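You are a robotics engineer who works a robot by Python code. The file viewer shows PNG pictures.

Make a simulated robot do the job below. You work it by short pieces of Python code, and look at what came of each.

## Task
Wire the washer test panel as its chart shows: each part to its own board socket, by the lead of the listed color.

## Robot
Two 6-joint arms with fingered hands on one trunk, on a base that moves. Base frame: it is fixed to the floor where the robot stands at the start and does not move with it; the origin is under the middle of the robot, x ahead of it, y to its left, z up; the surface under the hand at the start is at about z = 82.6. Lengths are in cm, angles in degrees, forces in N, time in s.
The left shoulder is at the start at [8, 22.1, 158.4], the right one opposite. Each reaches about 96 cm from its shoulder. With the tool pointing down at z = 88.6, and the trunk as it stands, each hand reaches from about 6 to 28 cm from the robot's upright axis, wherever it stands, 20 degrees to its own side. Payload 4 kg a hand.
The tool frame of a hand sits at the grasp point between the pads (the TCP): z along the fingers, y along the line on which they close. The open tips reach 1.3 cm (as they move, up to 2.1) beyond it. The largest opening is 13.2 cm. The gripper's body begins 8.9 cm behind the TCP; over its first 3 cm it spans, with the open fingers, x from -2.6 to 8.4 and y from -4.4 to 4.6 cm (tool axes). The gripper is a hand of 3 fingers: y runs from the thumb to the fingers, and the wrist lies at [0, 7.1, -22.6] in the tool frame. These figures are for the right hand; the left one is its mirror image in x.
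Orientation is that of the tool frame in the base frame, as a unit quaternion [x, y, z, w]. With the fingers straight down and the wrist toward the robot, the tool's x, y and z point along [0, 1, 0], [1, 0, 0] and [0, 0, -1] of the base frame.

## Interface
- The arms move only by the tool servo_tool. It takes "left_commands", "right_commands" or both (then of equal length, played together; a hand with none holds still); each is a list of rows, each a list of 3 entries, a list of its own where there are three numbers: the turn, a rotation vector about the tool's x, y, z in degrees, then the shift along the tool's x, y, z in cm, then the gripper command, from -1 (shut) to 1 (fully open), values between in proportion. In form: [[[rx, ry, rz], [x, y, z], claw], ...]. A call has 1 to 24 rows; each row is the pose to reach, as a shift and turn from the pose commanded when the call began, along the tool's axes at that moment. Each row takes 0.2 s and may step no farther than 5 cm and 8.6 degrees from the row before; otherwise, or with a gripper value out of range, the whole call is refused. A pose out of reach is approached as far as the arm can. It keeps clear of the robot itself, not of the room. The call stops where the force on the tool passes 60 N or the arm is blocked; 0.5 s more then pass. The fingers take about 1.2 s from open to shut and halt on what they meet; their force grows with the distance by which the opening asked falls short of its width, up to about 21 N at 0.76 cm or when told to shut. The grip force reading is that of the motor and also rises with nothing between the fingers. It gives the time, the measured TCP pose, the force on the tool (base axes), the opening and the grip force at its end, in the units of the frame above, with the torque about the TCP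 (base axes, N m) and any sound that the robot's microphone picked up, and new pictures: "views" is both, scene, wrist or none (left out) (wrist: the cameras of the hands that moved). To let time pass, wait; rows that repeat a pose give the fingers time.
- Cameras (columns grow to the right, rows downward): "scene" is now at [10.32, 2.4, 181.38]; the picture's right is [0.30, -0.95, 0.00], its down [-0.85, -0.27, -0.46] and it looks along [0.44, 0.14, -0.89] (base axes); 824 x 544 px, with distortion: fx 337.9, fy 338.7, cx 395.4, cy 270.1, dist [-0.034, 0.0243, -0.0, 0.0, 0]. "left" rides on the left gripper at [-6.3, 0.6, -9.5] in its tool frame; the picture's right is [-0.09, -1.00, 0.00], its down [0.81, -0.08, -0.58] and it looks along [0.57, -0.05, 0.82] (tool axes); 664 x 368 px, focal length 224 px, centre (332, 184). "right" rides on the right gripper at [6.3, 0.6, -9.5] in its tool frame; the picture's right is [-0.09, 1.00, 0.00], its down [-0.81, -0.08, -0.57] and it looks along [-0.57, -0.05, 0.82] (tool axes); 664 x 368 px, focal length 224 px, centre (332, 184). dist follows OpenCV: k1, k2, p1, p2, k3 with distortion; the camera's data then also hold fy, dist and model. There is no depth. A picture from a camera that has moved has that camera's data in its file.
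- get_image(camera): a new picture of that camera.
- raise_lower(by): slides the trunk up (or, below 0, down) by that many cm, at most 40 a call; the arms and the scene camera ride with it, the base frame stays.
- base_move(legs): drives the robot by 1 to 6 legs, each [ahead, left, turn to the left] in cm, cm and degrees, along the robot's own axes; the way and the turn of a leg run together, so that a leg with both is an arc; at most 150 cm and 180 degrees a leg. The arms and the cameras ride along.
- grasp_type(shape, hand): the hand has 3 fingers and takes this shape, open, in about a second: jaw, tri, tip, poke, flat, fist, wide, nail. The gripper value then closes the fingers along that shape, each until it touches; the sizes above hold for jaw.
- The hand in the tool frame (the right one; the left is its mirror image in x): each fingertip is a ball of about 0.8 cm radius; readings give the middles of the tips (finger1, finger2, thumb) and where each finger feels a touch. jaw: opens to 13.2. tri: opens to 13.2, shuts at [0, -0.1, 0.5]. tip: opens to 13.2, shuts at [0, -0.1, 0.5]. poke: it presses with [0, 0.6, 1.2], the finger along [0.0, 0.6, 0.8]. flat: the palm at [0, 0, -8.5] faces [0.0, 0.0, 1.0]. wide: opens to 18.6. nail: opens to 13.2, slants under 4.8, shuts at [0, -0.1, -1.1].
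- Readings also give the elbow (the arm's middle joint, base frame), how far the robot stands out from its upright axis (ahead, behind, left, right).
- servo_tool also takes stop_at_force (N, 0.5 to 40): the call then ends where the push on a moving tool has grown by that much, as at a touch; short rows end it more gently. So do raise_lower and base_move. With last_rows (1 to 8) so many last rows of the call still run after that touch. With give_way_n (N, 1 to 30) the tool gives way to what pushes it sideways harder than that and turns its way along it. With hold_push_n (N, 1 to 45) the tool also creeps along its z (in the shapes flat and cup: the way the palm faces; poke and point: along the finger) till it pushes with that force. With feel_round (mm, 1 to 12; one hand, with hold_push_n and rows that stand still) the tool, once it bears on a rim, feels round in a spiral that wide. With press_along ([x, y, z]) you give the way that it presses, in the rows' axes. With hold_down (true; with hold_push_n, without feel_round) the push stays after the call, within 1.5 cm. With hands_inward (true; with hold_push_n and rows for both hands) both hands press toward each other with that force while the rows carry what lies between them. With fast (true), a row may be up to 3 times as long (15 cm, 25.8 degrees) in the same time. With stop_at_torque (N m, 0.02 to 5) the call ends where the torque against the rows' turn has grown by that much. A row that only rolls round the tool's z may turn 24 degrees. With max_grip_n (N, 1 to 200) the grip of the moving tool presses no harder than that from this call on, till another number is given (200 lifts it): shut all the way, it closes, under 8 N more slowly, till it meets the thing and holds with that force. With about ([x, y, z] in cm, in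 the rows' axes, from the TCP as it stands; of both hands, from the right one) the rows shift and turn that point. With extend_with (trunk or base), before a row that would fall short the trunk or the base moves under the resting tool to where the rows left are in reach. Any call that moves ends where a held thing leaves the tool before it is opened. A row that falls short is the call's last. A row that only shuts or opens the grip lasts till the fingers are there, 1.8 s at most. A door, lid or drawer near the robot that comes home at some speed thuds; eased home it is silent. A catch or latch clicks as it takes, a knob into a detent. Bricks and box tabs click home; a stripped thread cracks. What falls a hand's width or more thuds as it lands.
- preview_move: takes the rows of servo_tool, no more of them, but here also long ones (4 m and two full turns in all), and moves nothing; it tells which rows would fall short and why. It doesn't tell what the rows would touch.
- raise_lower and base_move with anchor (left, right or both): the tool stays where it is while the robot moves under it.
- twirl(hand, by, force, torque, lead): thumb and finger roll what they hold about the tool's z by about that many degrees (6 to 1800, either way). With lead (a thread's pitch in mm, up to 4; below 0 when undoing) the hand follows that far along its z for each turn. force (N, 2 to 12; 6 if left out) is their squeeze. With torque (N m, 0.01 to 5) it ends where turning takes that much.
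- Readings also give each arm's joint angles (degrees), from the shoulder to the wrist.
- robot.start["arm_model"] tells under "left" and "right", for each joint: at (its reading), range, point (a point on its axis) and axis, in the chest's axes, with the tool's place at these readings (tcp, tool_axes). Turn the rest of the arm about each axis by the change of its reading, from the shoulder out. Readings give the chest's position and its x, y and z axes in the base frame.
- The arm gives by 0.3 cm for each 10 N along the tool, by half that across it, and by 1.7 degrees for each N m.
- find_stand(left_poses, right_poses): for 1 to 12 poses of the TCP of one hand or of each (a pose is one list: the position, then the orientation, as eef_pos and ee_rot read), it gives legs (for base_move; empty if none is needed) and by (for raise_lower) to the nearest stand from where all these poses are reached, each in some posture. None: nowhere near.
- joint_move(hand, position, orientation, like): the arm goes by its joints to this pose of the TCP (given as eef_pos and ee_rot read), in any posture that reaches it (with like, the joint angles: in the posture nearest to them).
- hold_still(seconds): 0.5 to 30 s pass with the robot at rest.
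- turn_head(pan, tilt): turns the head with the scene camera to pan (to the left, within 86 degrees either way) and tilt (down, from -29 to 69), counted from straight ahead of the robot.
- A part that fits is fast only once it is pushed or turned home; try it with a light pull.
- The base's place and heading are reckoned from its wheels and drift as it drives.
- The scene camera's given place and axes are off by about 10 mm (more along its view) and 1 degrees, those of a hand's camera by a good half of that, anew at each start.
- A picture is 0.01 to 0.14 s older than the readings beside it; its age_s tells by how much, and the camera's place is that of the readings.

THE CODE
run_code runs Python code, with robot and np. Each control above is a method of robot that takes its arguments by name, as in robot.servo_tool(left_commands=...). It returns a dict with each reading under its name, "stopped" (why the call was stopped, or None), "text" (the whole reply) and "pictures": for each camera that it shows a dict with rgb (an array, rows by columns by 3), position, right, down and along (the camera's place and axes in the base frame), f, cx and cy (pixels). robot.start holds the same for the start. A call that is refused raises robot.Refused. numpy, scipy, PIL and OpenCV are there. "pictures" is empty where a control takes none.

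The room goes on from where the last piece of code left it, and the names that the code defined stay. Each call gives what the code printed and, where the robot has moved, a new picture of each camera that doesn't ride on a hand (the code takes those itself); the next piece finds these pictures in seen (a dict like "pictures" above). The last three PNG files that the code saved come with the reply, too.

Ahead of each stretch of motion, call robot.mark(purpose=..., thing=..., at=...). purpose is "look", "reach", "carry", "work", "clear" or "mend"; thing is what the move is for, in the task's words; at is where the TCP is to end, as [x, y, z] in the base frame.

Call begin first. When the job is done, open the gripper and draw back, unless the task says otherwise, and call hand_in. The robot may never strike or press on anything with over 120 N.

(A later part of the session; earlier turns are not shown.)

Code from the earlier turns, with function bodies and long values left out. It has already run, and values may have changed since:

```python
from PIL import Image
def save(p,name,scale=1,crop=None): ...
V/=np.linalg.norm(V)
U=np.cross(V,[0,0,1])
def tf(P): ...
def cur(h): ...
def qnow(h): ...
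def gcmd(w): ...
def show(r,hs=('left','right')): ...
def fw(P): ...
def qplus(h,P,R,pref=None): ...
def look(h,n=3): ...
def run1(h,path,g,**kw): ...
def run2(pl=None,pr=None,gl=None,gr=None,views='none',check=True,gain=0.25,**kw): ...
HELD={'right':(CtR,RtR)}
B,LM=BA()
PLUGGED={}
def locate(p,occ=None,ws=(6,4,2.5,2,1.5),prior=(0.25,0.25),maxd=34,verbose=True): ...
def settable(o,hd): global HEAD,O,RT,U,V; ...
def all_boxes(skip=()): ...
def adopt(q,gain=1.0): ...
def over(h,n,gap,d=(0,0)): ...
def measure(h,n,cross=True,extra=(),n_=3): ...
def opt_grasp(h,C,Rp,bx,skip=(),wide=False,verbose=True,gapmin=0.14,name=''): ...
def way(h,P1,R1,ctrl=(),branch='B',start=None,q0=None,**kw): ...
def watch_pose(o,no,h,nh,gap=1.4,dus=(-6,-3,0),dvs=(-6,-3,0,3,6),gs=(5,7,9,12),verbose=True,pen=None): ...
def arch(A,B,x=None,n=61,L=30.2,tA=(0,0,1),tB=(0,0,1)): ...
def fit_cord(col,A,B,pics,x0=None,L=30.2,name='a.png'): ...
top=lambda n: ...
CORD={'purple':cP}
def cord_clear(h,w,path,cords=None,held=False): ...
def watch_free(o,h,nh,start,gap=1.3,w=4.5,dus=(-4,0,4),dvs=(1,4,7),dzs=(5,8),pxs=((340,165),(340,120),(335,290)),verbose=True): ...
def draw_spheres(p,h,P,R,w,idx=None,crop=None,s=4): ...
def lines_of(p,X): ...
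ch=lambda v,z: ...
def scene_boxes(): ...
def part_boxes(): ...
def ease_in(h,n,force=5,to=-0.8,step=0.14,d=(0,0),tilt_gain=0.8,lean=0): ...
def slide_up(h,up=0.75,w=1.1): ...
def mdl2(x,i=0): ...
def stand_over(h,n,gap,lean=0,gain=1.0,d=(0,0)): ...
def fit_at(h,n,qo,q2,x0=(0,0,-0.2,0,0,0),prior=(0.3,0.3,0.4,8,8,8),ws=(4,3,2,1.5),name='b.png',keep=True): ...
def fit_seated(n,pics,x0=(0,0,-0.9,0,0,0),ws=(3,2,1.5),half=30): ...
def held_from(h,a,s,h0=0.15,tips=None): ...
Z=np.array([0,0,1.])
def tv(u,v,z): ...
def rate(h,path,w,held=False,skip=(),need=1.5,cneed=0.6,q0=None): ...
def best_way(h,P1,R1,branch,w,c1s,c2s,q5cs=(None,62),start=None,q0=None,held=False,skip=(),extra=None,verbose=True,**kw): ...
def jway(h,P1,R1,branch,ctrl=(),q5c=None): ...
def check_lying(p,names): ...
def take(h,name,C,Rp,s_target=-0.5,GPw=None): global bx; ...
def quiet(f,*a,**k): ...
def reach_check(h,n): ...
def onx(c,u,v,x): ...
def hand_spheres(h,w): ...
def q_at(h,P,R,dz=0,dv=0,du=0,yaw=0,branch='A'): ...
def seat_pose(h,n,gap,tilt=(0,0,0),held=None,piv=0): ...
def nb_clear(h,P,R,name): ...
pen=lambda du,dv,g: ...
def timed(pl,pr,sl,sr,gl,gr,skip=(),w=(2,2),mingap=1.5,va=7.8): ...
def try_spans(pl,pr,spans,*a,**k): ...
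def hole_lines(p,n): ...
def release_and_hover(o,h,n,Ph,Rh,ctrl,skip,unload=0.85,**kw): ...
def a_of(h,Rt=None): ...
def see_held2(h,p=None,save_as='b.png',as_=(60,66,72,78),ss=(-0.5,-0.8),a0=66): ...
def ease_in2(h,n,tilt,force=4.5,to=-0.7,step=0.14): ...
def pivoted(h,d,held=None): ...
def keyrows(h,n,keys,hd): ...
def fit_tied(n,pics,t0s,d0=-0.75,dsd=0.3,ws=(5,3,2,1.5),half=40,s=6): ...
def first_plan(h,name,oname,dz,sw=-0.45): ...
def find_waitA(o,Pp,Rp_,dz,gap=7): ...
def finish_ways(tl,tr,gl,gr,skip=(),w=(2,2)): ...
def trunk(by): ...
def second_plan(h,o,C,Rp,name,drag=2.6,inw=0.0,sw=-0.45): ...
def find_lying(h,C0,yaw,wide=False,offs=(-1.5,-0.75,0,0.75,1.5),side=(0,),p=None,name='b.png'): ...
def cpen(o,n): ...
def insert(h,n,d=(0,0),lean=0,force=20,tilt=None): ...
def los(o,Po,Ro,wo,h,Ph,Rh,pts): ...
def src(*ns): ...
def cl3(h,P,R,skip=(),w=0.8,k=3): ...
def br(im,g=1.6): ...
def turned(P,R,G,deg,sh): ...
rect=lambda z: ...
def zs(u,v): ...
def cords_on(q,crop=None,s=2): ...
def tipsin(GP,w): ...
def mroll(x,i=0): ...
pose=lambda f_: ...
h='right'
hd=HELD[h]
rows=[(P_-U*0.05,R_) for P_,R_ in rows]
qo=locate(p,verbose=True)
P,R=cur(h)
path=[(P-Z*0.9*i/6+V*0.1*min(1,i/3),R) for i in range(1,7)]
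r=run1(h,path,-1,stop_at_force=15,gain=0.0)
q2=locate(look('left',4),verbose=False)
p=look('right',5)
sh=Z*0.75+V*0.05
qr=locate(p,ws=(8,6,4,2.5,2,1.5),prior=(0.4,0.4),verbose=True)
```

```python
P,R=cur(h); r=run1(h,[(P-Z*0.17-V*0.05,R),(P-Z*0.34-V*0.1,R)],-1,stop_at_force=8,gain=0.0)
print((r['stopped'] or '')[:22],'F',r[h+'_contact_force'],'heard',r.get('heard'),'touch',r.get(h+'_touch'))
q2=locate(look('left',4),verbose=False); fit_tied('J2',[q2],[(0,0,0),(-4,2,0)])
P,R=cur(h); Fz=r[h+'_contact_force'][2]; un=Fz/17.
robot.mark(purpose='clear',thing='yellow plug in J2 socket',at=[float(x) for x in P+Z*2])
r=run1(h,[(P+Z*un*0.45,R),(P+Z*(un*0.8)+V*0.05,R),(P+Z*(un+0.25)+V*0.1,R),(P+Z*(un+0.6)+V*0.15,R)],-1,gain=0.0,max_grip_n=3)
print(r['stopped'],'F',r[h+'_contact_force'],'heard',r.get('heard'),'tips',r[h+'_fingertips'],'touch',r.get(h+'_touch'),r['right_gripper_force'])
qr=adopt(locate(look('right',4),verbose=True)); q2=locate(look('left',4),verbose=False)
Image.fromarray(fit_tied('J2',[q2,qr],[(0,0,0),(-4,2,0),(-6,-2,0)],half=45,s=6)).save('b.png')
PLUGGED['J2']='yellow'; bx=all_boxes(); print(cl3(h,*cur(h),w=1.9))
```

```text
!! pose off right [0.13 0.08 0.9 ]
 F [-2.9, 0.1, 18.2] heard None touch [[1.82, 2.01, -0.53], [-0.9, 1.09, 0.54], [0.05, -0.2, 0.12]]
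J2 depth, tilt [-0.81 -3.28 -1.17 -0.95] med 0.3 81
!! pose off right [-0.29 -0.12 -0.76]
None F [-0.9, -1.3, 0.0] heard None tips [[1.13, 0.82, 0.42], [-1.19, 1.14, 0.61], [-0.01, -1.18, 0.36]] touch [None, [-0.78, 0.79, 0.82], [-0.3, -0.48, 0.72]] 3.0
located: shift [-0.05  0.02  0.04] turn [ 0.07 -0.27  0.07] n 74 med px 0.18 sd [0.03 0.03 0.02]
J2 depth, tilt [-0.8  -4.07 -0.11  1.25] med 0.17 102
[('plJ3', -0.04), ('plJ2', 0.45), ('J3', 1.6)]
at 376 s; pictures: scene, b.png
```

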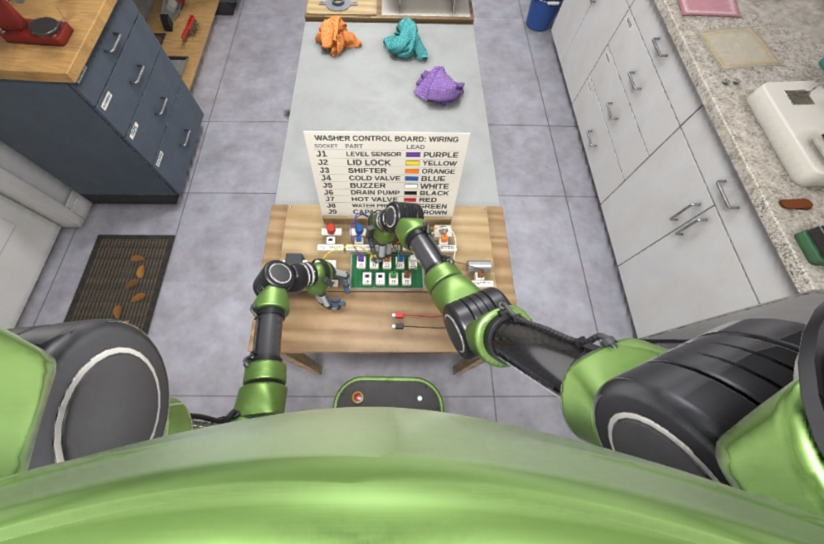

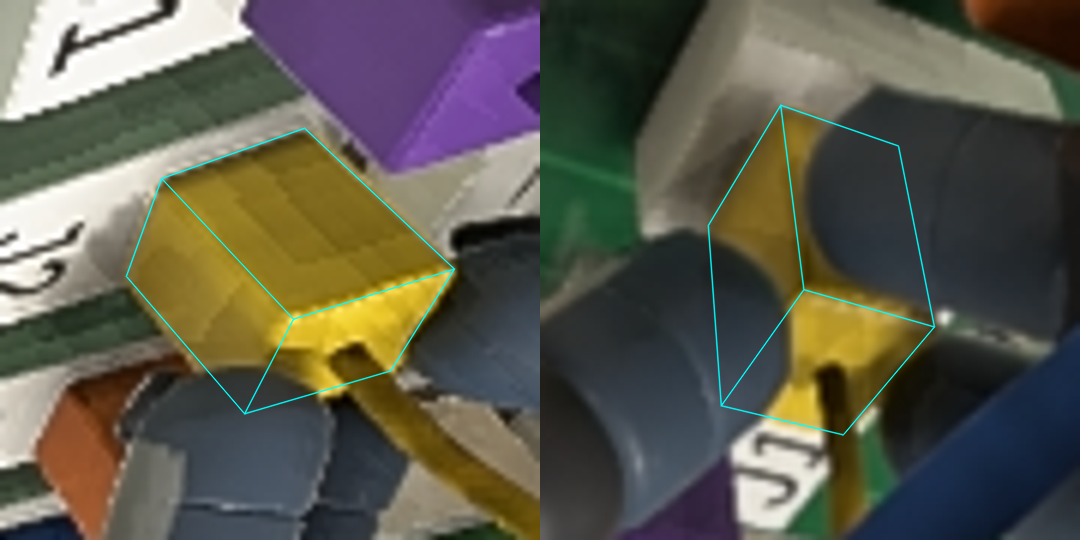

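```python
CORD['yellow']=arch(top('lid'),top('J2'),arch(top('lid'),top('J2')))
dz=11.5
(Pn,Rn),_,w=first_plan('left','blackL','blackR',dz,sw=-0.9)
Pw,Rw=find_waitA('right',Pn,Rn,dz); print(tf(Pn),tf(Pw),w,qplus('left',Pn,Rn,'B'))
P0,R0=cur('right'); a0=(P0+tv(0,0,0.7),R0)
cs=dict(CORD)
pr=best_way('right',Pw,Rw,'A',1.9,[(-10,-2,6),(-16,-2,6),(-22,-2,6),(-6,-2,14),(-2,-2,22)],[(-14,10,-4),(-8,14,0),(0,14,0),(-20,14,-6)],start=a0,skip=('J2','plJ2'),cneed=1.5)
pl=best_way('left',Pn,Rn,'B',1.9,[(-4,0,4),(-8,0,6),(-4,6,6),(0,6,10)],[(-4,8,2),(0,10,4),(-6,12,4),(4,10,4)])
print([tf(p_[0]).round(0).tolist() for p_ in pr[::6]]); print([tf(p_[0]).round(0).tolist() for p_ in pl[::6]])
```

```text
blackL a,eps,psi,s0,h0,dy,w [56.07  3.32  1.25 -0.89  0.15 -0.26  1.72] gaps [0.61 0.19] tips s,h [-0.83  0.04 -0.98  0.23] [('redL', np.float64(0.11))]
(np.float64(16.8), 28, 46, 93, 0, 0, np.float64(7.3), 13.98, array([ 42.,  26.,   0.,  64.,  58., -90., 122.]))
(np.float64(17.5), 28, 46, 98, 0, 0, np.float64(7.1), 16.67, array([ 42.,  26.,   0.,  73.,  59., -95., 130.]))
[ 6.99 -5.37 97.99] [ 28.  -46.  104.5] 1.7226425850671498 [-68.42  16.11   0.    62.41 130.63  95.22  28.54]
right 18.7 ((-16, -2, 6), (0, 14, 0), None) {'cost': 13.4, 'L': 56.0, 'body': 17.6, 'margin': 6.0, 'scene': 0.0, 'cord': 0.26}
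right 19.7 ((-16, -2, 6), (-8, 14, 0), None) {'cost': 13.8, 'L': 58.0, 'body': 17.6, 'margin': 6.0, 'scene': 0.0, 'cord': 0.32}
left 17.6 ((-4, 0, 4), (-4, 8, 2), None) {'cost': 15.8, 'L': 23.0, 'body': 6.9, 'margin': 20.0, 'scene': 0.0, 'cord': 0.0}
left 17.6 ((-4, 0, 4), (0, 10, 4), None) {'cost': 15.7, 'L': 23.0, 'body': 6.8, 'margin': 20.0, 'scene': 0.0, 'cord': 0.0}
[[28.0, 4.0, 89.0], [24.0, 2.0, 91.0], [22.0, -1.0, 93.0], [21.0, -5.0, 95.0], [21.0, -11.0, 97.0], [22.0, -17.0, 99.0], [23.0, -23.0, 101.0], [25.0, -30.0, 102.0], [26.0, -36.0, 103.0], [28.0, -41.0, 104.0], [28.0, -46.0, 104.0]]
[[14.0, 12.0, 91.0], [13.0, 12.0, 92.0], [11.0, 11.0, 93.0], [10.0, 10.0, 94.0], [9.0, 8.0, 95.0], [7.0, 6.0, 97.0], [7.0, 4.0, 97.0], [6.0, 2.0, 98.0], [6.0, -0.0, 98.0], [6.0, -3.0, 98.0], [7.0, -5.0, 98.0]]
at 376 s; pictures: none, as the robot has not moved
```

```python
Pa=a0[0]
pr=way('right',Pw,Rw,ctrl=[Pa+tv(0.5,-2.5,5),Pa+tv(-14,1,2),Pa+tv(-24,-4,5),Pw+tv(-16,16,-3)],branch='A',start=a0)
print(rate('right',pr,1.9,skip=('J2','plJ2'),cneed=2))
print([(tf(p_[0]).round(1).tolist(),cord_clear('right',1.9,[p_])[0][:2],cl3('right',*p_,w=1.9,k=1)) for p_ in pr[:24:2]])
print([cord_clear('right',1.9,[p_])[0][0] for p_ in pr[24::4]])
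plan=try_spans(pl,pr,[((5,24),(2,19)),((4,24),(2,18)),((3,24),(2,20))],gcmd(1.9),gcmd(1.9),skip=('J2','plJ2'),w=(1.9,1.9))
```

```text
(np.float64(25.792939574752335), {'cost': np.float64(15.6), 'L': 66, 'body': np.float64(17.6), 'margin': 4, 'scene': np.float64(0.0), 'cord': np.float64(0.4)})
[([28.0, 3.5, 89.2], (-1.2, 'blue'), [('plJ3', 0.34)]), ([27.9, 3.2, 90.0], (-1.5, 'green'), [('plJ3', 0.78)]), ([27.5, 2.9, 90.6], (-1.0, 'blue'), [('plJ3', 1.34)]), ([26.9, 2.7, 91.1], (-0.8, 'blue'), [('plJ2', 1.91)]), ([26.1, 2.6, 91.5], (-0.4, 'blue'), [('plJ2', 2.31)]), ([25.1, 2.4, 91.8], (0.0, 'yellow'), [('plJ2', 2.66)]), ([24.0, 2.3, 92.0], (0.4, 'yellow'), [('plJ8', 3.0)]), ([22.7, 2.1, 92.3], (1.1, 'yellow'), [('plJ8', 3.11)]), ([21.5, 1.8, 92.5], (2.0, 'yellow'), [('plJ8', 3.33)]), ([20.2, 1.3, 92.7], (3.0, 'yellow'), [('plJ8', 3.92)]), ([18.9, 0.8, 92.9], (3.9, 'green'), [('plJ8', 4.78)]), ([17.7, 0.1, 93.2], (4.3, 'green'), [('plJ8', 5.13)])]
[4.9, 5.9, 7.0, 6.9, 6.8, 6.9, 7.5, 9.0, 9.0, 9.0]
rows 24 arm gap 7.3 margins 20 4 body 7 18
 clear L ('table', (6.38, 18)) R ('plJ3', (0.34, 18)) TCP span max 48.4 end q [-68.  16.   0.  62. 131.  95.  29.] [ 42.  26.   0.  64.  58. -90. 122.]
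 fast False max turn 8.1 min|q6| 5.9 6.0 spans [17, 17, 16, 14, 13, 14, 16, 20, 24, 28, 31, 33, 34, 37, 39, 42, 44, 46, 48, 48, 47, 47, 46, 46]
at 376 s; pictures: scene
```

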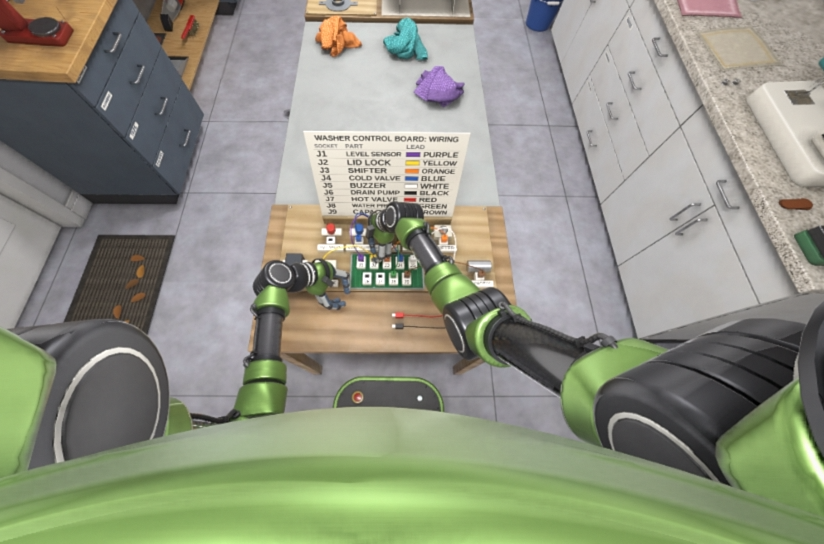

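```python
COL='black'; print([tf(p_[0]).round(1).tolist() for p_ in plan['pr'][:8]])
robot.mark(purpose='reach',thing='black lead plug',at=[float(x) for x in Pn-Z*dz])
r=run2(**plan,max_grip_n=200); show(r)
if not r['stopped']:
    ph_=locate(look('left',4),verbose=True); save(ph_,'c.png',2)
    trunk(-dz)
    p,C,Rp=find_lying('left',fw(LM['blackL']),HEAD+90)
```

```text
[[28.0, 3.5, 89.2], [28.0, 3.5, 89.2], [26.3, 2.6, 91.4], [23.1, 2.1, 92.2], [19.7, 1.1, 92.8], [16.5, -0.8, 93.5], [14.0, -3.8, 94.4], [12.7, -7.6, 95.4]]
t 382.0 stopped None
left TCP(table) [ 6.98 -5.44 97.96] F [0.3, 1.2, -0.7] w 1.96 gf 0.1 q [-68.7, 16.2, 0.0, 61.8, 130.4, 95.4, 28.9] tips [[-1.21, 1.71, 0.46], [1.16, 1.61, 0.43], [0.05, -1.88, 0.34]]
right TCP(table) [ 28.07 -46.01 104.48] F [0.4, -0.3, 0.7] w 1.81 gf 0.1 q [42.1, 26.2, 0.0, 64.1, 58.2, -89.9, 122.7] tips [[1.14, 1.68, 0.47], [-1.15, 1.72, 0.58], [0.03, -1.77, 0.42]]
   left joints allow a turn about the tool's z of : [50.0, -50.0]
   right joints allow a turn about the tool's z of : [40.0, -60.0]
located: shift [-0.09 -0.03 -0.07] turn [ 0.09  0.17 -0.02] n 181 med px 0.14 sd [0.07 0.08 0.06]
trunk [24.41, 18.79, 146.68] None
left [-0.2  -0.14 -0.09]
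right [0.13 0.08 0.03]
plug at [ 7.1  -4.98 83.02] yaw 76.5 fit 0.07 51 [159, 150, 132, 124, 58]
at 384 s; pictures: scene, c.png, b.png
```

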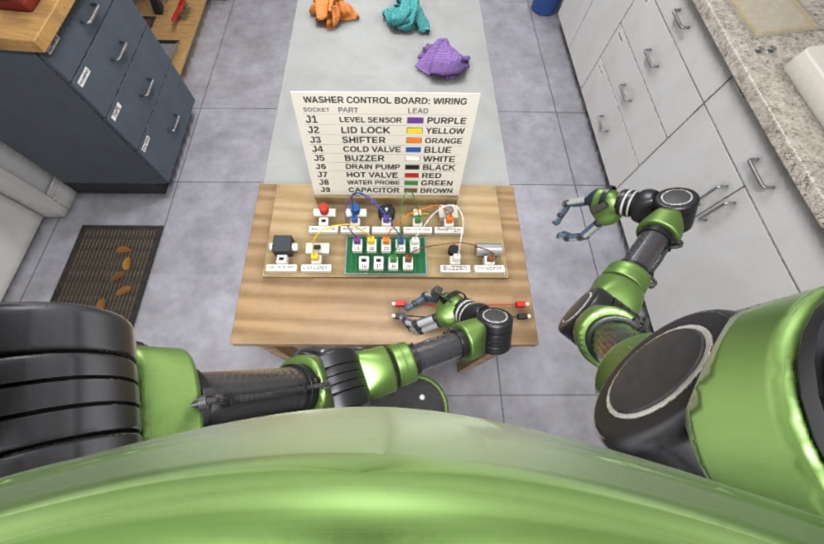

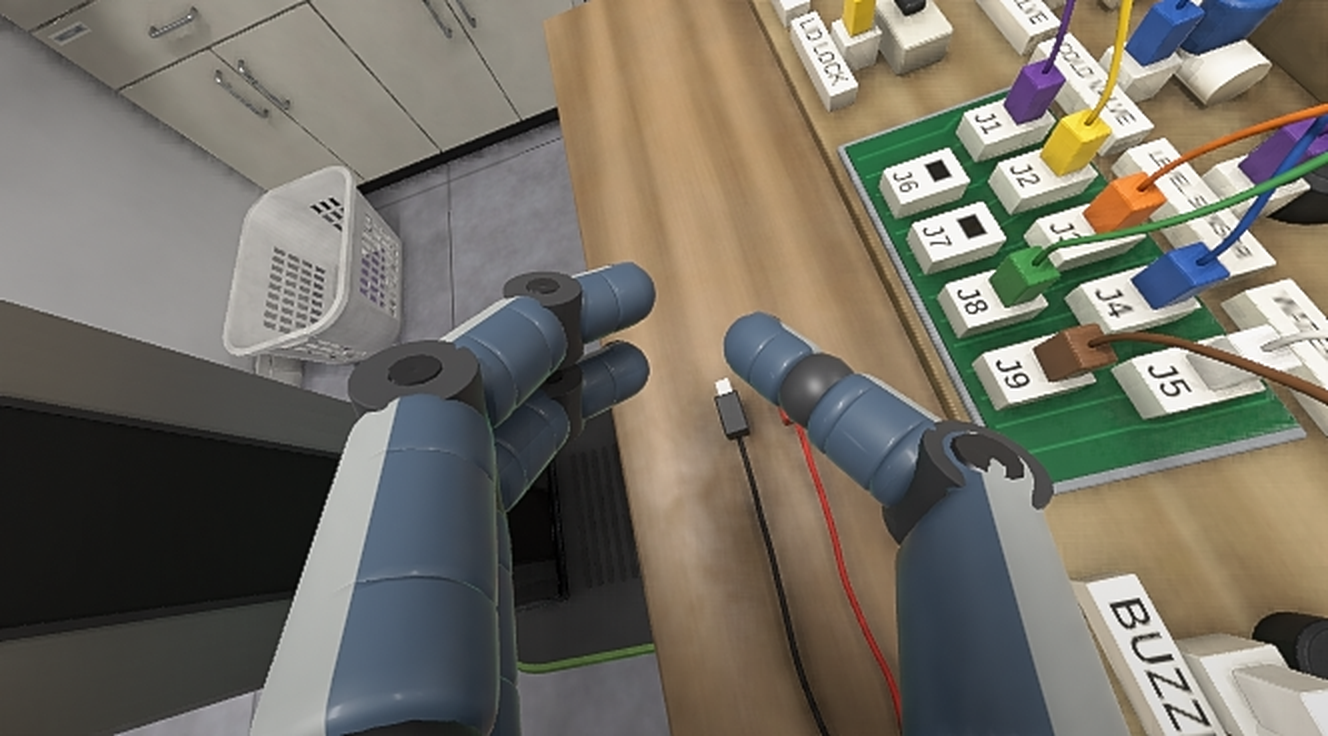

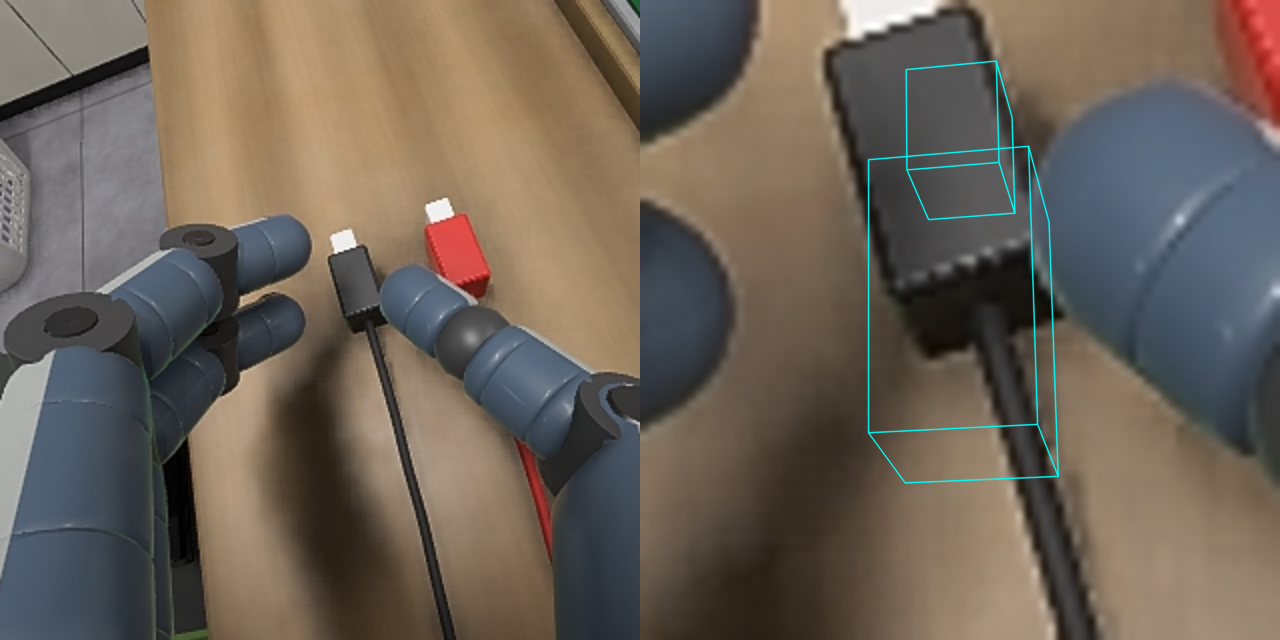

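```python
Image.fromarray(np.hstack([fit_tied(n,[ph_],[(0,0,0),(-4,0,0),(4,0,0)],half=25,s=5) for n in('J1','J2','J3','J4','J8','J9')])).save('c.png')
p,C,Rp=find_lying('left',fw(np.array([7.05,-3.8,83.02])),HEAD+90,offs=(-0.2,0.2),side=(0,0.25),p=look('left',5))
for s in(-0.8,-0.95):
  for ln in(0,-3):
    hd=held_from('left',66,s,0.2); P,R=seat_pose('left','pump',-0.85,(0,ln,0),hd); print(s,ln,cl3('left',P,R,skip=('pump',),k=2),cl3('left',P,R,skip=('pump',),w=1.9,k=2),q_at('left',P,R)[-1].round())
```

```text
J1 depth, tilt [-0.86  1.52 -1.15  0.78] med 0.15 92
J2 depth, tilt [-0.81 -2.   -1.44  2.54] med 0.24 94
J3 depth, tilt [-0.84 -0.03 -0.85 -0.38] med 0.27 89
J4 depth, tilt [-0.83 -0.58 -1.12 -0.2 ] med 0.26 78
J8 depth, tilt [-0.9  -1.05  0.06 -0.53] med 0.3 89
J9 depth, tilt [-0.81  1.05  1.43 -2.86] med 0.31 89
plug at [ 7.24 -3.74 83.02] yaw 90.7 fit 0.26 76 [149, 149, 149, 149]
-0.8 0 [('Ppump', -0.13), ('lpump', 2.29)] [('Ppump', -0.61), ('lpump', 1.39)] 129.0
-0.8 -3 [('Ppump', 0.02), ('lpump', 2.22)] [('Ppump', -0.5), ('lpump', 1.34)] 127.0
-0.95 0 [('Ppump', -0.11), ('lpump', 2.44)] [('Ppump', -0.46), ('lpump', 1.53)] 130.0
-0.95 -3 [('Ppump', 0.04), ('lpump', 2.37)] [('Ppump', -0.35), ('lpump', 1.48)] 127.0
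at 384 s; pictures: c.png, b.png
```

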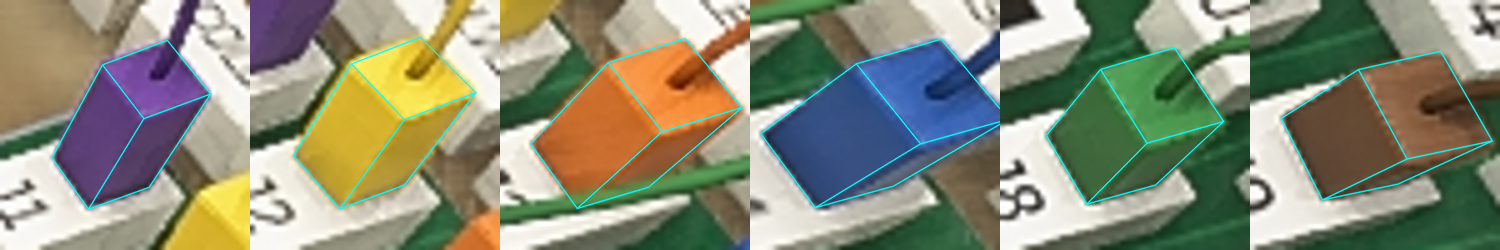

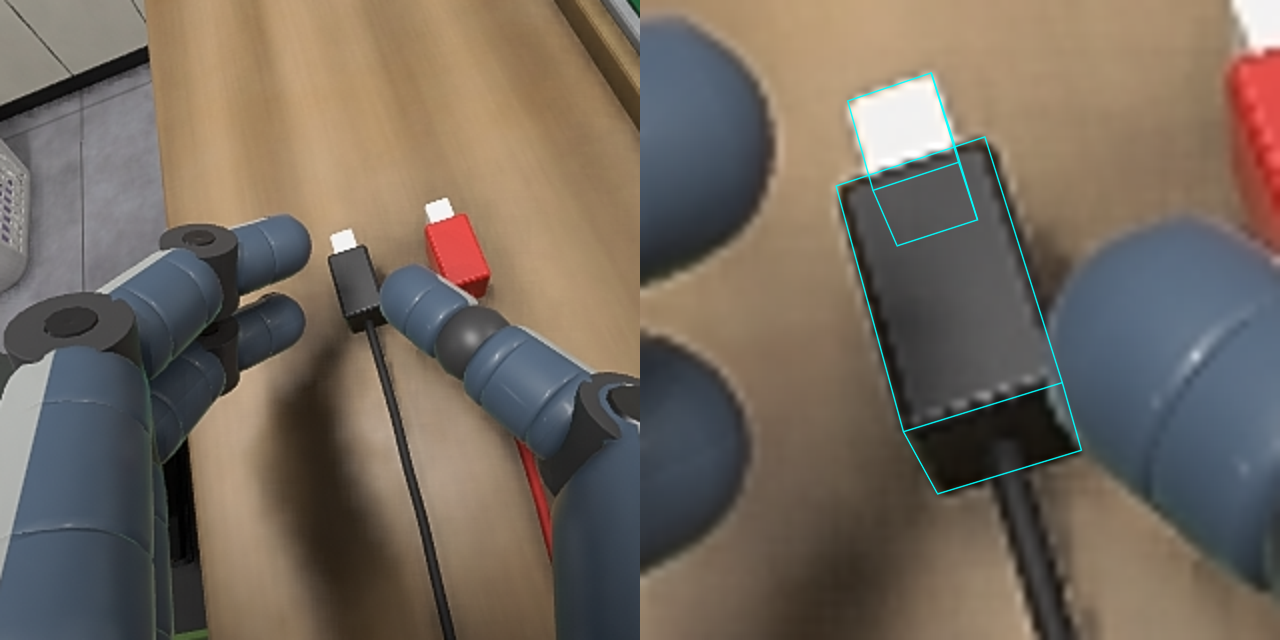

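```python
GPw=opt_grasp('left',tf(C),RT.T@Rp,bx,('blackL',),name='blackL',sw=-0.85)
p,C,Rp,ok=take('left','blackL',C,Rp,s_target=-0.9,GPw=GPw)
if ok: plan,(Pn,Rn),_,Ct,w=second_plan('left','right',C,Rp,'blackR',drag=3,sw=-0.7); print(Ct)
```

```text
blackL a,eps,psi,s0,h0,dy,w [55.96  4.26  3.58 -0.79  0.16 -0.4   1.94] gaps [0.85 0.14] tips s,h [-0.67  0.02 -0.94  0.26] [('redL', np.float64(-0.02)), ('panel', np.float64(6.12))]
lowest tip over table 0.04 [('redL', (-0.02, 38)), ('panel', (6.12, 47)), ('pcb', (6.49, 47))]
down: stopped in row 11 (left hand): the force on the tool changed [0.1, 0.4, 1.4] touch [None, None, [0.52, -2.01, 1.56]] z against plan -0.15
plug at [ 7.14 -3.93 83.02] moved [-0.1  -0.18  0.  ] yaw 89.7 fit 0.26 75
tips in plug frame [[0.75, 1.42, 1.93], [-0.39, 2.29, -0.02], [-1.01, -1.53, -0.11]]
closed: w 1.28 gf 21.0 F [-0.1, -0.2, 2.4] tips [[-1.17, 0.62, 0.17], [1.15, 1.46, 0.33], [-0.01, -0.77, 0.13]] touch [[-0.69, 0.35, 1.12], [0.89, 1.06, 0.31], [0.33, -0.27, 0.14]]
pinch at s -0.93
blackR a,eps,psi,s0,h0,dy,w [56.    3.   -0.01 -0.7   0.15 -0.    1.6 ] gaps [0.3  0.39] tips s,h [-0.67  0.05 -0.75  0.22] [('redR', np.float64(2.05))]
right 21.7 ((0, 10, 0), (18, 8, 7), 55) {'cost': 18.5, 'L': 34.0, 'body': 4.4, 'margin': 25.0, 'scene': 0.0, 'cord': 0.2}
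right 21.8 ((0, 10, 0), (18, 4, 7), 55) {'cost': 18.9, 'L': 32.0, 'body': 3.5, 'margin': 25.0, 'scene': 0.0, 'cord': 0.1}
rows 22 arm gap 3.6 margins 15 25 body 114 3
 clear L ('redL', (0.74, 38)) R ('plcap', (1.65, 0)) TCP span max 46.9 end q [-54. -17.   0. 114. 149.  63.  48.] [-24. -26.   0. 106. 128.  61.  -0.]
 fast False max turn 8.1 min|q6| 6.0 2.2 spans [47, 47, 46, 45, 44, 43, 41, 40, 38, 36, 34, 33, 31, 30, 29, 28, 27, 27, 27, 27, 28, 29]
[  7.14 -33.22  83.01]
at 388 s; pictures: scene, a.png
```

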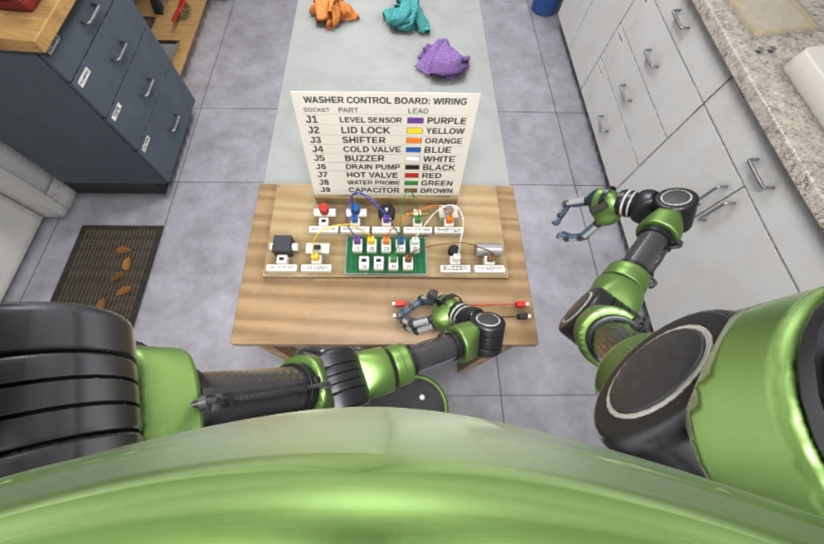

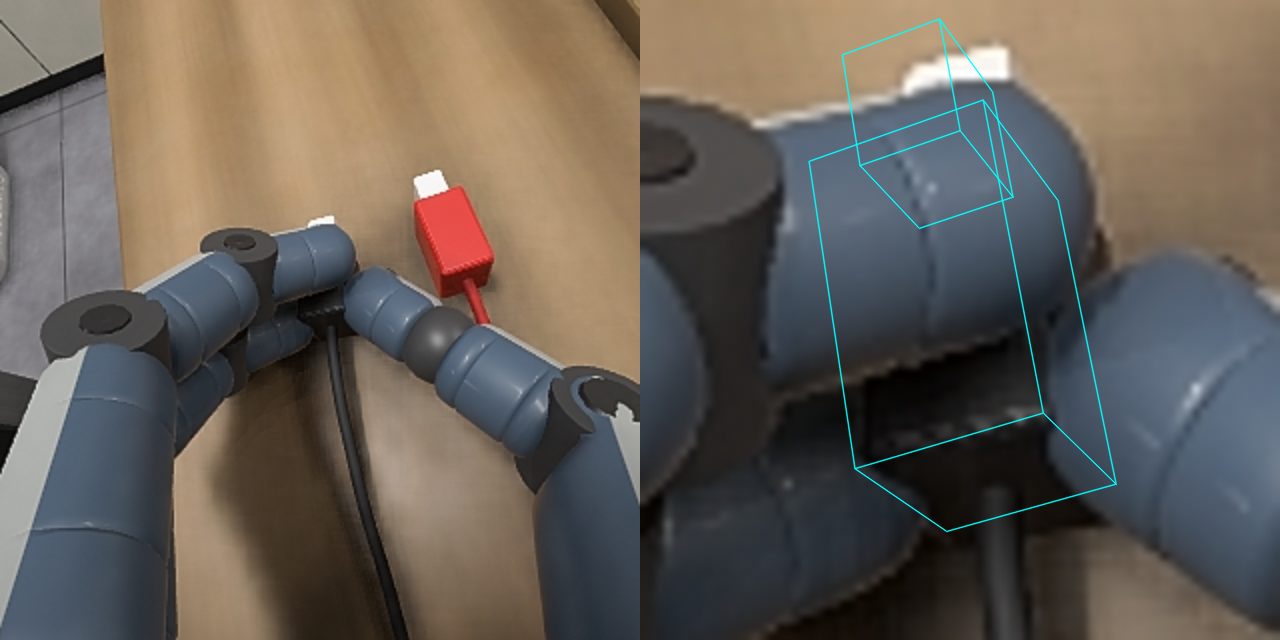

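```python
pl=[cur('left')]+list(plan['pl']); k=next(i for i in range(1,len(pl)) if np.linalg.norm(pl[i][0]-pl[-1][0])<1e-3); plL=pl[:k+1]
pr=best_way('right',Pn,Rn,'B',w,[(0,10,0),(0,10,6),(0,4,4),(-2,14,8),(0,0,0)],[(18,8,7),(18,4,12),(14,0,12),(18,-2,10),(22,4,14),(12,6,14)],q5cs=(62,55),skip=('blackR',),cneed=2.0,need=2.5)
plan=try_spans(plL,pr,[((0,k),(0,22)),((0,k),(1,24)),((0,k),(3,24))],-1,gcmd(w+0.08),skip=('table','blackR'),w=(0.8,w))
print([cord_clear('right',w,[p_])[0][0] for p_ in plan['pr']])
```

```text
right 24.2 ((0, 0, 0), (18, -2, 10), 55) {'cost': 20.1, 'L': 28.0, 'body': 3.1, 'margin': 25.0, 'scene': 0.0, 'cord': 0.1}
right 24.7 ((0, 10, 6), (18, 8, 7), 55) {'cost': 18.9, 'L': 35.0, 'body': 3.8, 'margin': 25.0, 'scene': 0.0, 'cord': 1.2}
rows 22 arm gap 3.6 margins 15 28 body 114 5
 clear L ('redL', (0.79, 38)) R ('redR', (3.1, 36)) TCP span max 46.8 end q [-54. -17.   0. 114. 149.  63.  48.] [-24. -26.   0. 106. 128.  61.  -0.]
 fast False max turn 8.2 min|q6| 6.0 2.0 spans [47, 47, 47, 46, 46, 46, 46, 45, 44, 44, 43, 41, 40, 38, 37, 35, 32, 31, 30, 30, 29, 29]
[9.0, 9.0, 9.0, 9.0, 9.0, 9.0, 9.0, 9.0, 9.0, 9.0, 9.0, 8.4, 6.6, 5.1, 3.4, 2.0, 2.5, 3.6, 4.7, 6.2, 7.9, 9.0]
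at 388 s; pictures: scene
```

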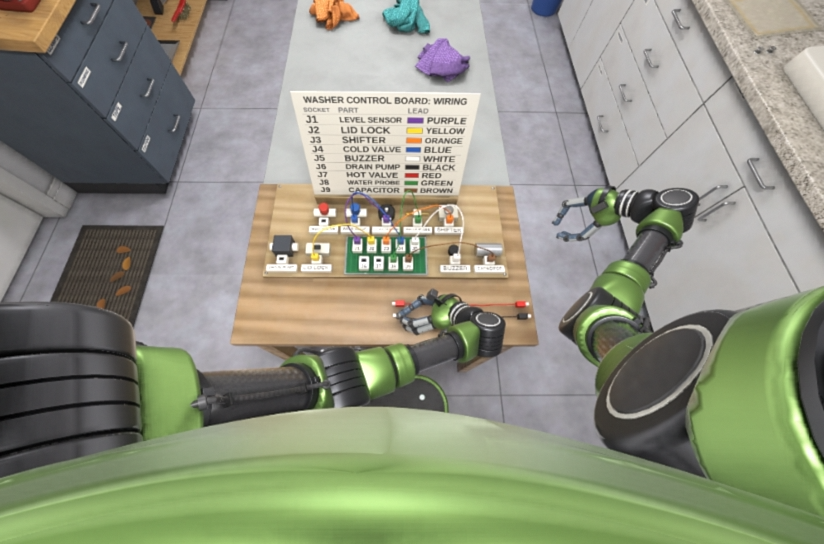

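```python
robot.mark(purpose='reach',thing='black lead plug (other end)',at=[float(x) for x in Pn])
r=run2(**plan); show(r)
if not r['stopped']: p,C,Rp=find_lying('right',fw(Ct),HEAD-90,p=look('right',5),offs=(-0.6,0,0.6,1.2),side=(-0.2,0.2))
```

```text
t 393.8 stopped None
left TCP(table) [ 7.27 -3.32 88.27] F [-0.4, -0.4, 0.4] w 0.68 gf 21.7 q [-53.8, -17.3, 0.0, 114.0, 149.0, 62.2, 48.0] tips [[-1.2, 0.04, 0.03], [1.22, 1.38, 0.45], [0.01, -0.8, 0.15]]
right TCP(table) [  7.39 -31.83  86.42] F [-0.7, 0.4, 0.5] w 1.65 gf 0.1 q [-24.4, -26.0, 0.0, 105.0, 128.2, 61.0, 0.0] tips [[1.24, 1.53, 0.39], [-1.15, 1.72, 0.58], [-0.08, -1.73, 0.34]]
   left_touch : [None, [0.85, 1.03, 0.37], [0.18, -0.3, 0.25]]
   left joints allow a turn about the tool's z of : [20.0, -80.0]
   right joints allow a turn about the tool's z of : [100.0, -70.0]
plug at [  6.96 -33.48  83.02] yaw -90.1 fit 0.22 106 [227, 219, 219, 216, 140, 99, 81, 69]
at 394 s; pictures: scene, b.png
```

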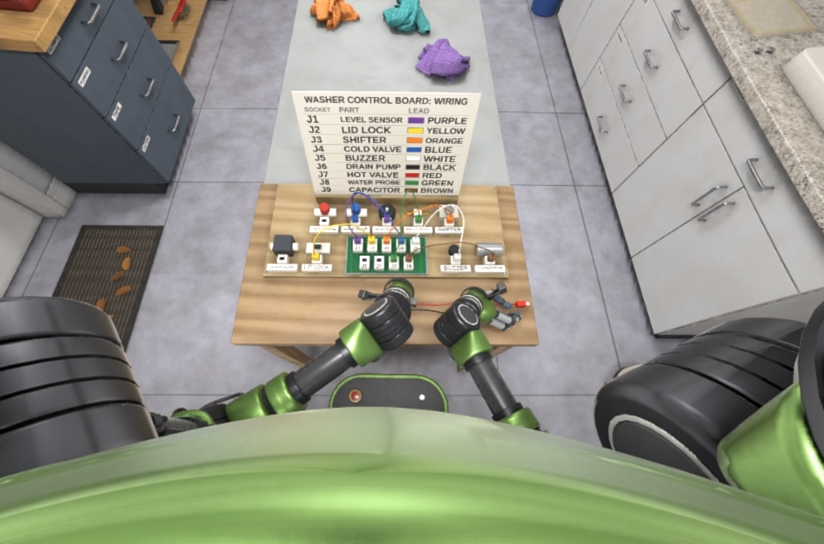

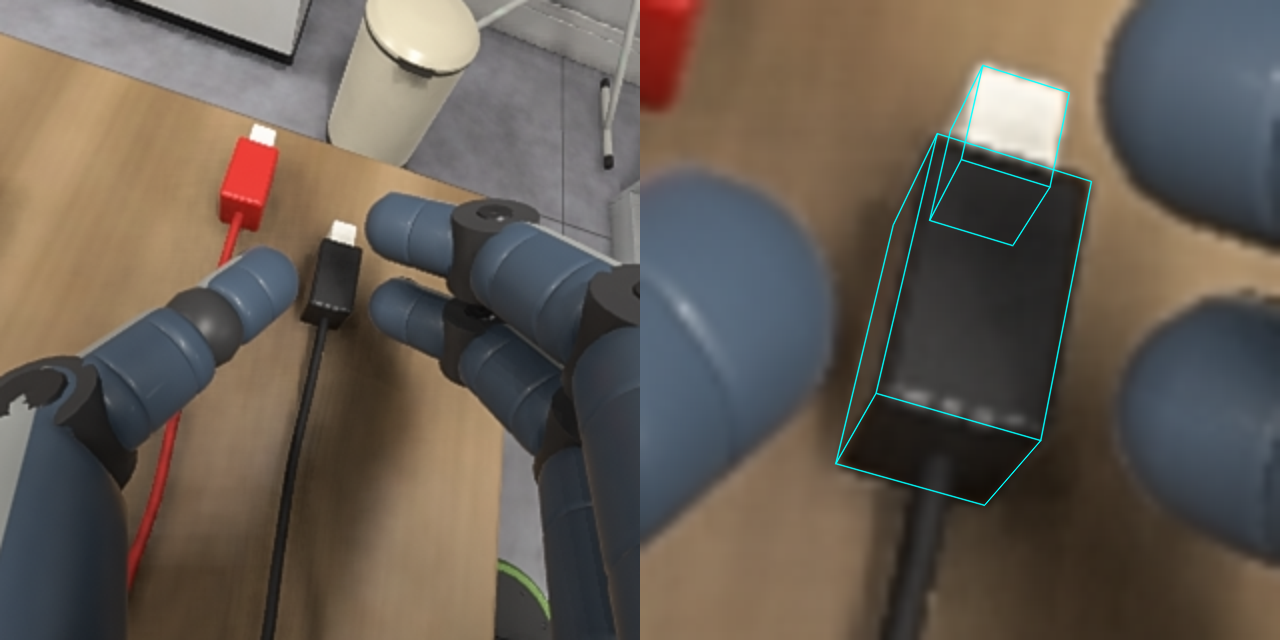

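```python
for s in(-0.6,-0.8):
    hd=held_from('right',63,s,0.2); P,R=seat_pose('right','J6',-0.88,(0,0,0),hd); print(s,cl3('right',P,R,skip=('J6',),k=3),cl3('right',P,R,skip=('J6',),w=1.9,k=3),[q_at('right',P,R,dz=d)[-1].round() for d in(0,6,11.5)],cord_clear('right',0.8,[(P,R)]))
GPw=opt_grasp('right',tf(C),RT.T@Rp,bx,('blackR',),name='blackR',sw=-0.75)
p,C,Rp,ok=take('right','blackR',C,Rp,s_target=-0.75,GPw=GPw)
```

```text
-0.6 [('J7', 0.94), ('J2', 1.07), ('plJ2', 1.5)] [('J7', 0.03), ('J1', 0.96), ('plJ1', 1.1)] [np.float64(169.0), np.float64(160.0), np.float64(147.0)] [(-1.0, 'yellow', 49)]
-0.8 [('J7', 1.12), ('J2', 1.21), ('plJ2', 1.65)] [('J7', 0.19), ('J1', 1.15), ('plJ1', 1.2)] [np.float64(169.0), np.float64(160.0), np.float64(147.0)] [(-0.9, 'yellow', 49)]
blackR a,eps,psi,s0,h0,dy,w [56.    3.   -0.   -0.75  0.15 -0.    1.6 ] gaps [0.3  0.39] tips s,h [-0.72  0.05 -0.8   0.22] [('redR', np.float64(1.91))]
lowest tip over table 0.06 [('redR', (1.91, 36)), ('panel', (5.73, 47)), ('lcap', (6.51, 47))]
down: stopped in row 11 (right hand): the force on the tool change [-0.5, 0.0, -0.7] touch None z against plan -0.12
plug at [  7.11 -33.39  83.02] moved [0.16 0.09 0.  ] yaw -90.2 fit 0.14 84
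tips in plug frame [[0.64, -0.68, 1.97], [-0.38, -1.77, 0.08], [-0.86, 1.82, -0.01]]
closed: w 1.07 gf 20.6 F [-1.2, -1.0, 2.6] tips [[1.29, 0.41, 0.13], [-1.13, 1.19, 0.55], [-0.01, -0.85, 0.05]] touch [[0.68, 0.31, 1.01], [-0.98, 0.74, 0.36], [-0.33, -0.41, 0.27]]
pinch at s -0.83
at 398 s; pictures: scene, a.png
```

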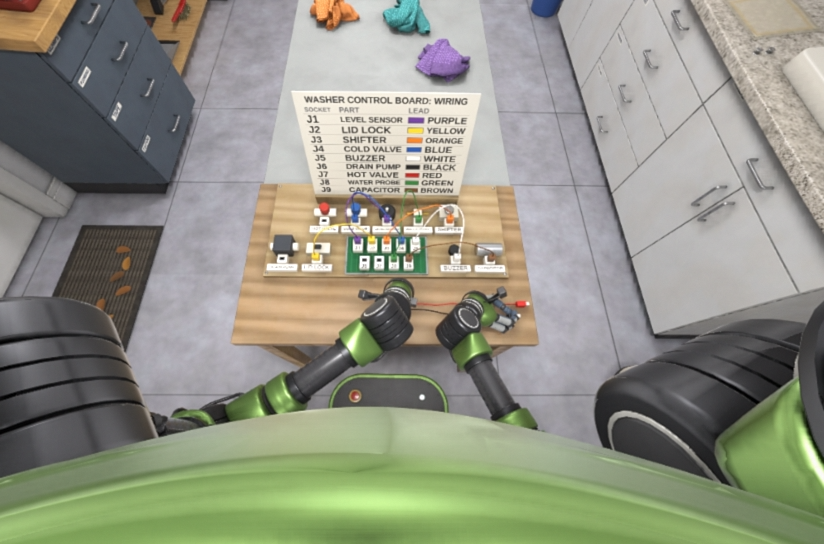

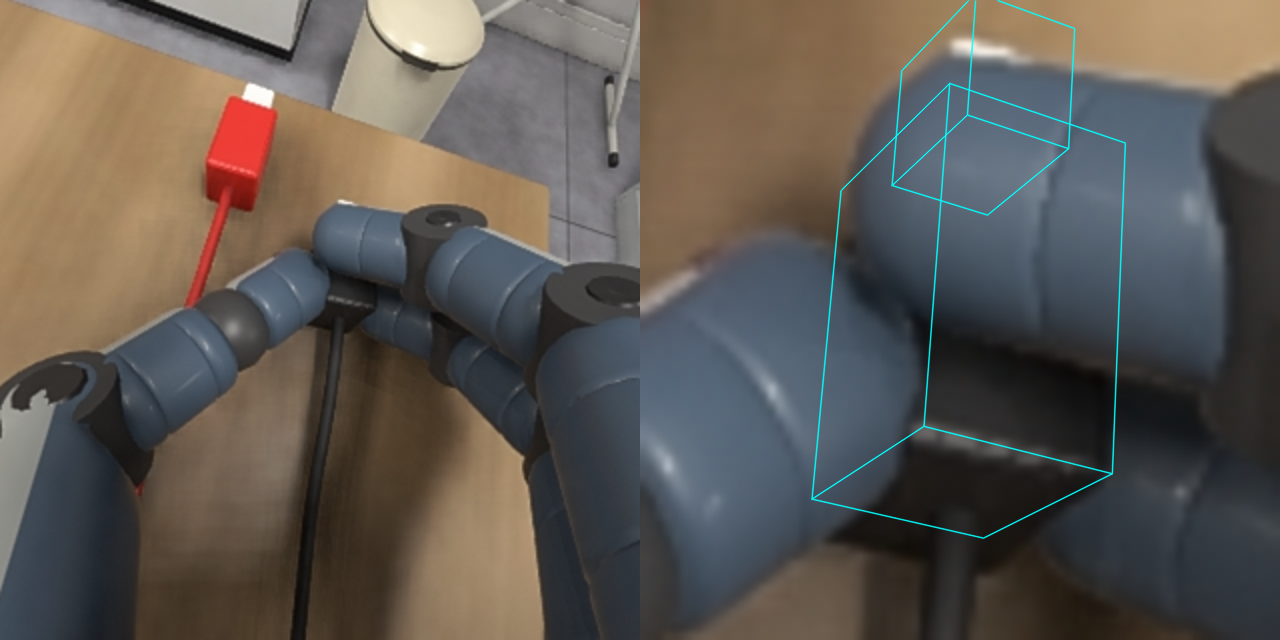

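```python
HELD['left']=held_from('left',66,-0.88,0.2); HELD['right']=held_from('right',63,-0.8,0.2)
PR1,RR1=over('right','J6',1.4)
robot.mark(purpose='carry',thing='black lead to J6 and drain pump sockets',at=[float(x) for x in PR1])
trunk(11.5)
PL1,RL1=watch_pose('left','pump','right','J6',dus=(-12,-10,-8),dvs=(-14,-11,-8,-5),gs=(2.5,4,6),pen=cpen('left','pump'))
pr=best_way('right',PR1,RR1,'A',0.8,[(0,10,-2),(-2,14,0),(2,14,0),(2,20,0)],[(-12,-2,3),(-16,-3,3),(-14,-6,5),(-18,0,4)],held=True,cneed=-3,extra=lambda pa:2*max(0,1.5-min(c[0] for c in cord_clear('right',0.8,pa[:52:3],held=True))))
pl=best_way('left',PL1,RL1,'A',0.8,[(0,4,-2),(0,8,0),(2,10,0),(0,0,-3)],[(-4,-2,3),(-2,-6,4),(-6,-8,4)],held=True)
plan=try_spans(pl,pr,[((0,23),(0,24)),((1,24),(0,24)),((0,22),(0,24))],-1,-1,w=(0.8,0.8))
print([cord_clear('right',0.8,[p_],held=True)[0][0] for p_ in plan['pr']])
```

```text
trunk [24.33, 19.22, 158.09] None
left [-0.    0.01 -0.1 ]
right [-0.05 -0.04 -0.15]
(np.float64(8.4), -8, -14, 2.5, np.float64(1.3), [458.0, 166.0], np.float64(21.4), np.float64(7.9), np.float64(12.5), 42)
(np.float64(8.6), -8, -14, 4, np.float64(1.29), [452.0, 151.0], np.float64(22.2), np.float64(8.3), np.float64(12.8), 39)
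(np.float64(8.7), -10, -14, 2.5, np.float64(1.29), [485.0, 159.0], np.float64(21.9), np.float64(8.8), np.float64(13.8), 43)
(np.float64(8.9), -10, -14, 4, np.float64(1.24), [478.0, 144.0], np.float64(22.6), np.float64(9.3), np.float64(14.1), 40)
(np.float64(8.9), -8, -11, 2.5, np.float64(0.71), [456.0, 182.0], np.float64(24.1), np.float64(10.6), np.float64(15.0), 45)
(np.float64(9.0), -12, -14, 2.5, np.float64(1.25), [515.0, 151.0], np.float64(22.5), np.float64(9.7), np.float64(15.3), 44)
right 21.5 ((0, 10, -2), (-16, -3, 3), None) {'cost': 17.9, 'L': 45.0, 'body': 35.9, 'margin': 18.0, 'scene': 0.0, 'cord': 0.0}
right 21.6 ((0, 10, -2), (-12, -2, 3), None) {'cost': 18.1, 'L': 44.0, 'body': 35.9, 'margin': 18.0, 'scene': 0.0, 'cord': 0.0}
left 11.6 ((2, 10, 0), (-6, -8, 4), None) {'cost': 9.8, 'L': 22.0, 'body': 5.4, 'margin': 15.0, 'scene': 0.0, 'cord': 0.0}
left 11.7 ((0, 4, -2), (-6, -8, 4), None) {'cost': 9.9, 'L': 22.0, 'body': 6.5, 'margin': 15.0, 'scene': 0.0, 'cord': 0.0}
rows 24 arm gap 5.8 margins 16 18 body 5 37
 clear L ('pllid', (6.25, 18)) R ('J6', (3.0, 18)) TCP span max 29.6 end q [ 13. -12.   0.  92.  51. -63. 130.] [-22.   5.   0.  70.  46. -36. 154.]
 fast False max turn 7.5 min|q6| 3.6 1.4 spans [30, 30, 30, 29, 29, 29, 28, 27, 27, 26, 26, 26, 24, 23, 20, 18, 16, 14, 12, 11, 11, 12, 12, 13]
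[9.0, 9.0, 9.0, 9.0, 9.0, 9.0, 9.0, 9.0, 9.0, 9.0, 9.0, 9.0, 9.0, 9.0, 9.0, 9.0, 8.7, 7.8, 5.3, 2.2, 1.1, 1.3, -0.3, -0.8]
at 400 s; pictures: scene
```

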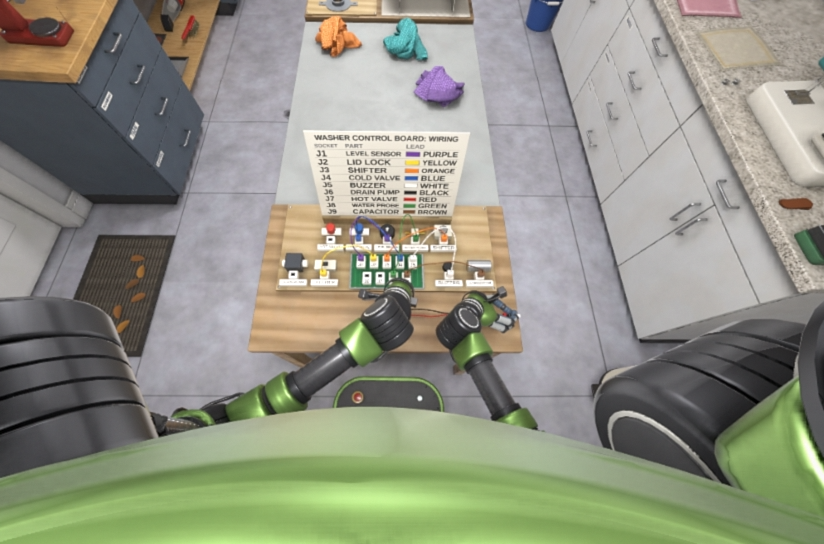

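```python
r=run2(**plan); show(r)
if not r['stopped']:
    see_held2('right'); qo,qx,off=measure('right','J6'); save(qx[0],'c.png',2)
```

```text
t 406.3 stopped None
left TCP(table) [15.05 15.11 91.06] F [0.5, 0.0, 0.1] w 0.56 gf 20.7 q [12.9, -11.7, 0.0, 91.6, 51.5, -63.1, 130.1] tips [[-1.18, -0.19, 0.14], [1.22, 1.19, 0.42], [0.0, -0.85, 0.3]]
right TCP(table) [22.73  5.38 89.89] F [1.0, 0.3, -0.4] w 0.47 gf 21.4 q [-22.7, 5.7, 0.0, 69.8, 45.7, -35.7, 153.9] tips [[1.15, 0.01, 0.05], [-1.23, 1.53, 0.74], [-0.02, -0.7, 0.16]]
   left_touch : [None, [0.89, 0.79, 0.39], [0.21, -0.39, 0.28]]
   right_touch : [None, [-0.99, 1.15, 0.6], [-0.13, -0.22, 0.36]]
   left joints allow a turn about the tool's z of : [90.0, -30.0]
   right joints allow a turn about the tool's z of : [10.0, -120.0]
score 16.5 scale 0.965 sd [0.05 0.04 0.09 2.36 0.78 1.67] n 21 med px 0.1 a 63.7    tips in plug frame [[-0.29, 1.22, 1.58], [-0.86, -1.34, 0.32], [-0.75, 1.26, 0.29]] nose tip in tool [0.56 0.18 3.08] 
right fused: change [-0.07  0.05  0.18  0.96 -4.03 -1.86] k [0.975, 1.071] a 60.0 cross pts [115] tips [[-0.16, 1.19, 1.4], [-0.74, -1.4, 0.22], [-0.71, 1.2, 0.14]]
nose against J6 [0.38 0.11 1.32] tilt [-1.83 -6.31 -5.29]
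at 406 s; pictures: scene, b.png, a.png, c.png
```

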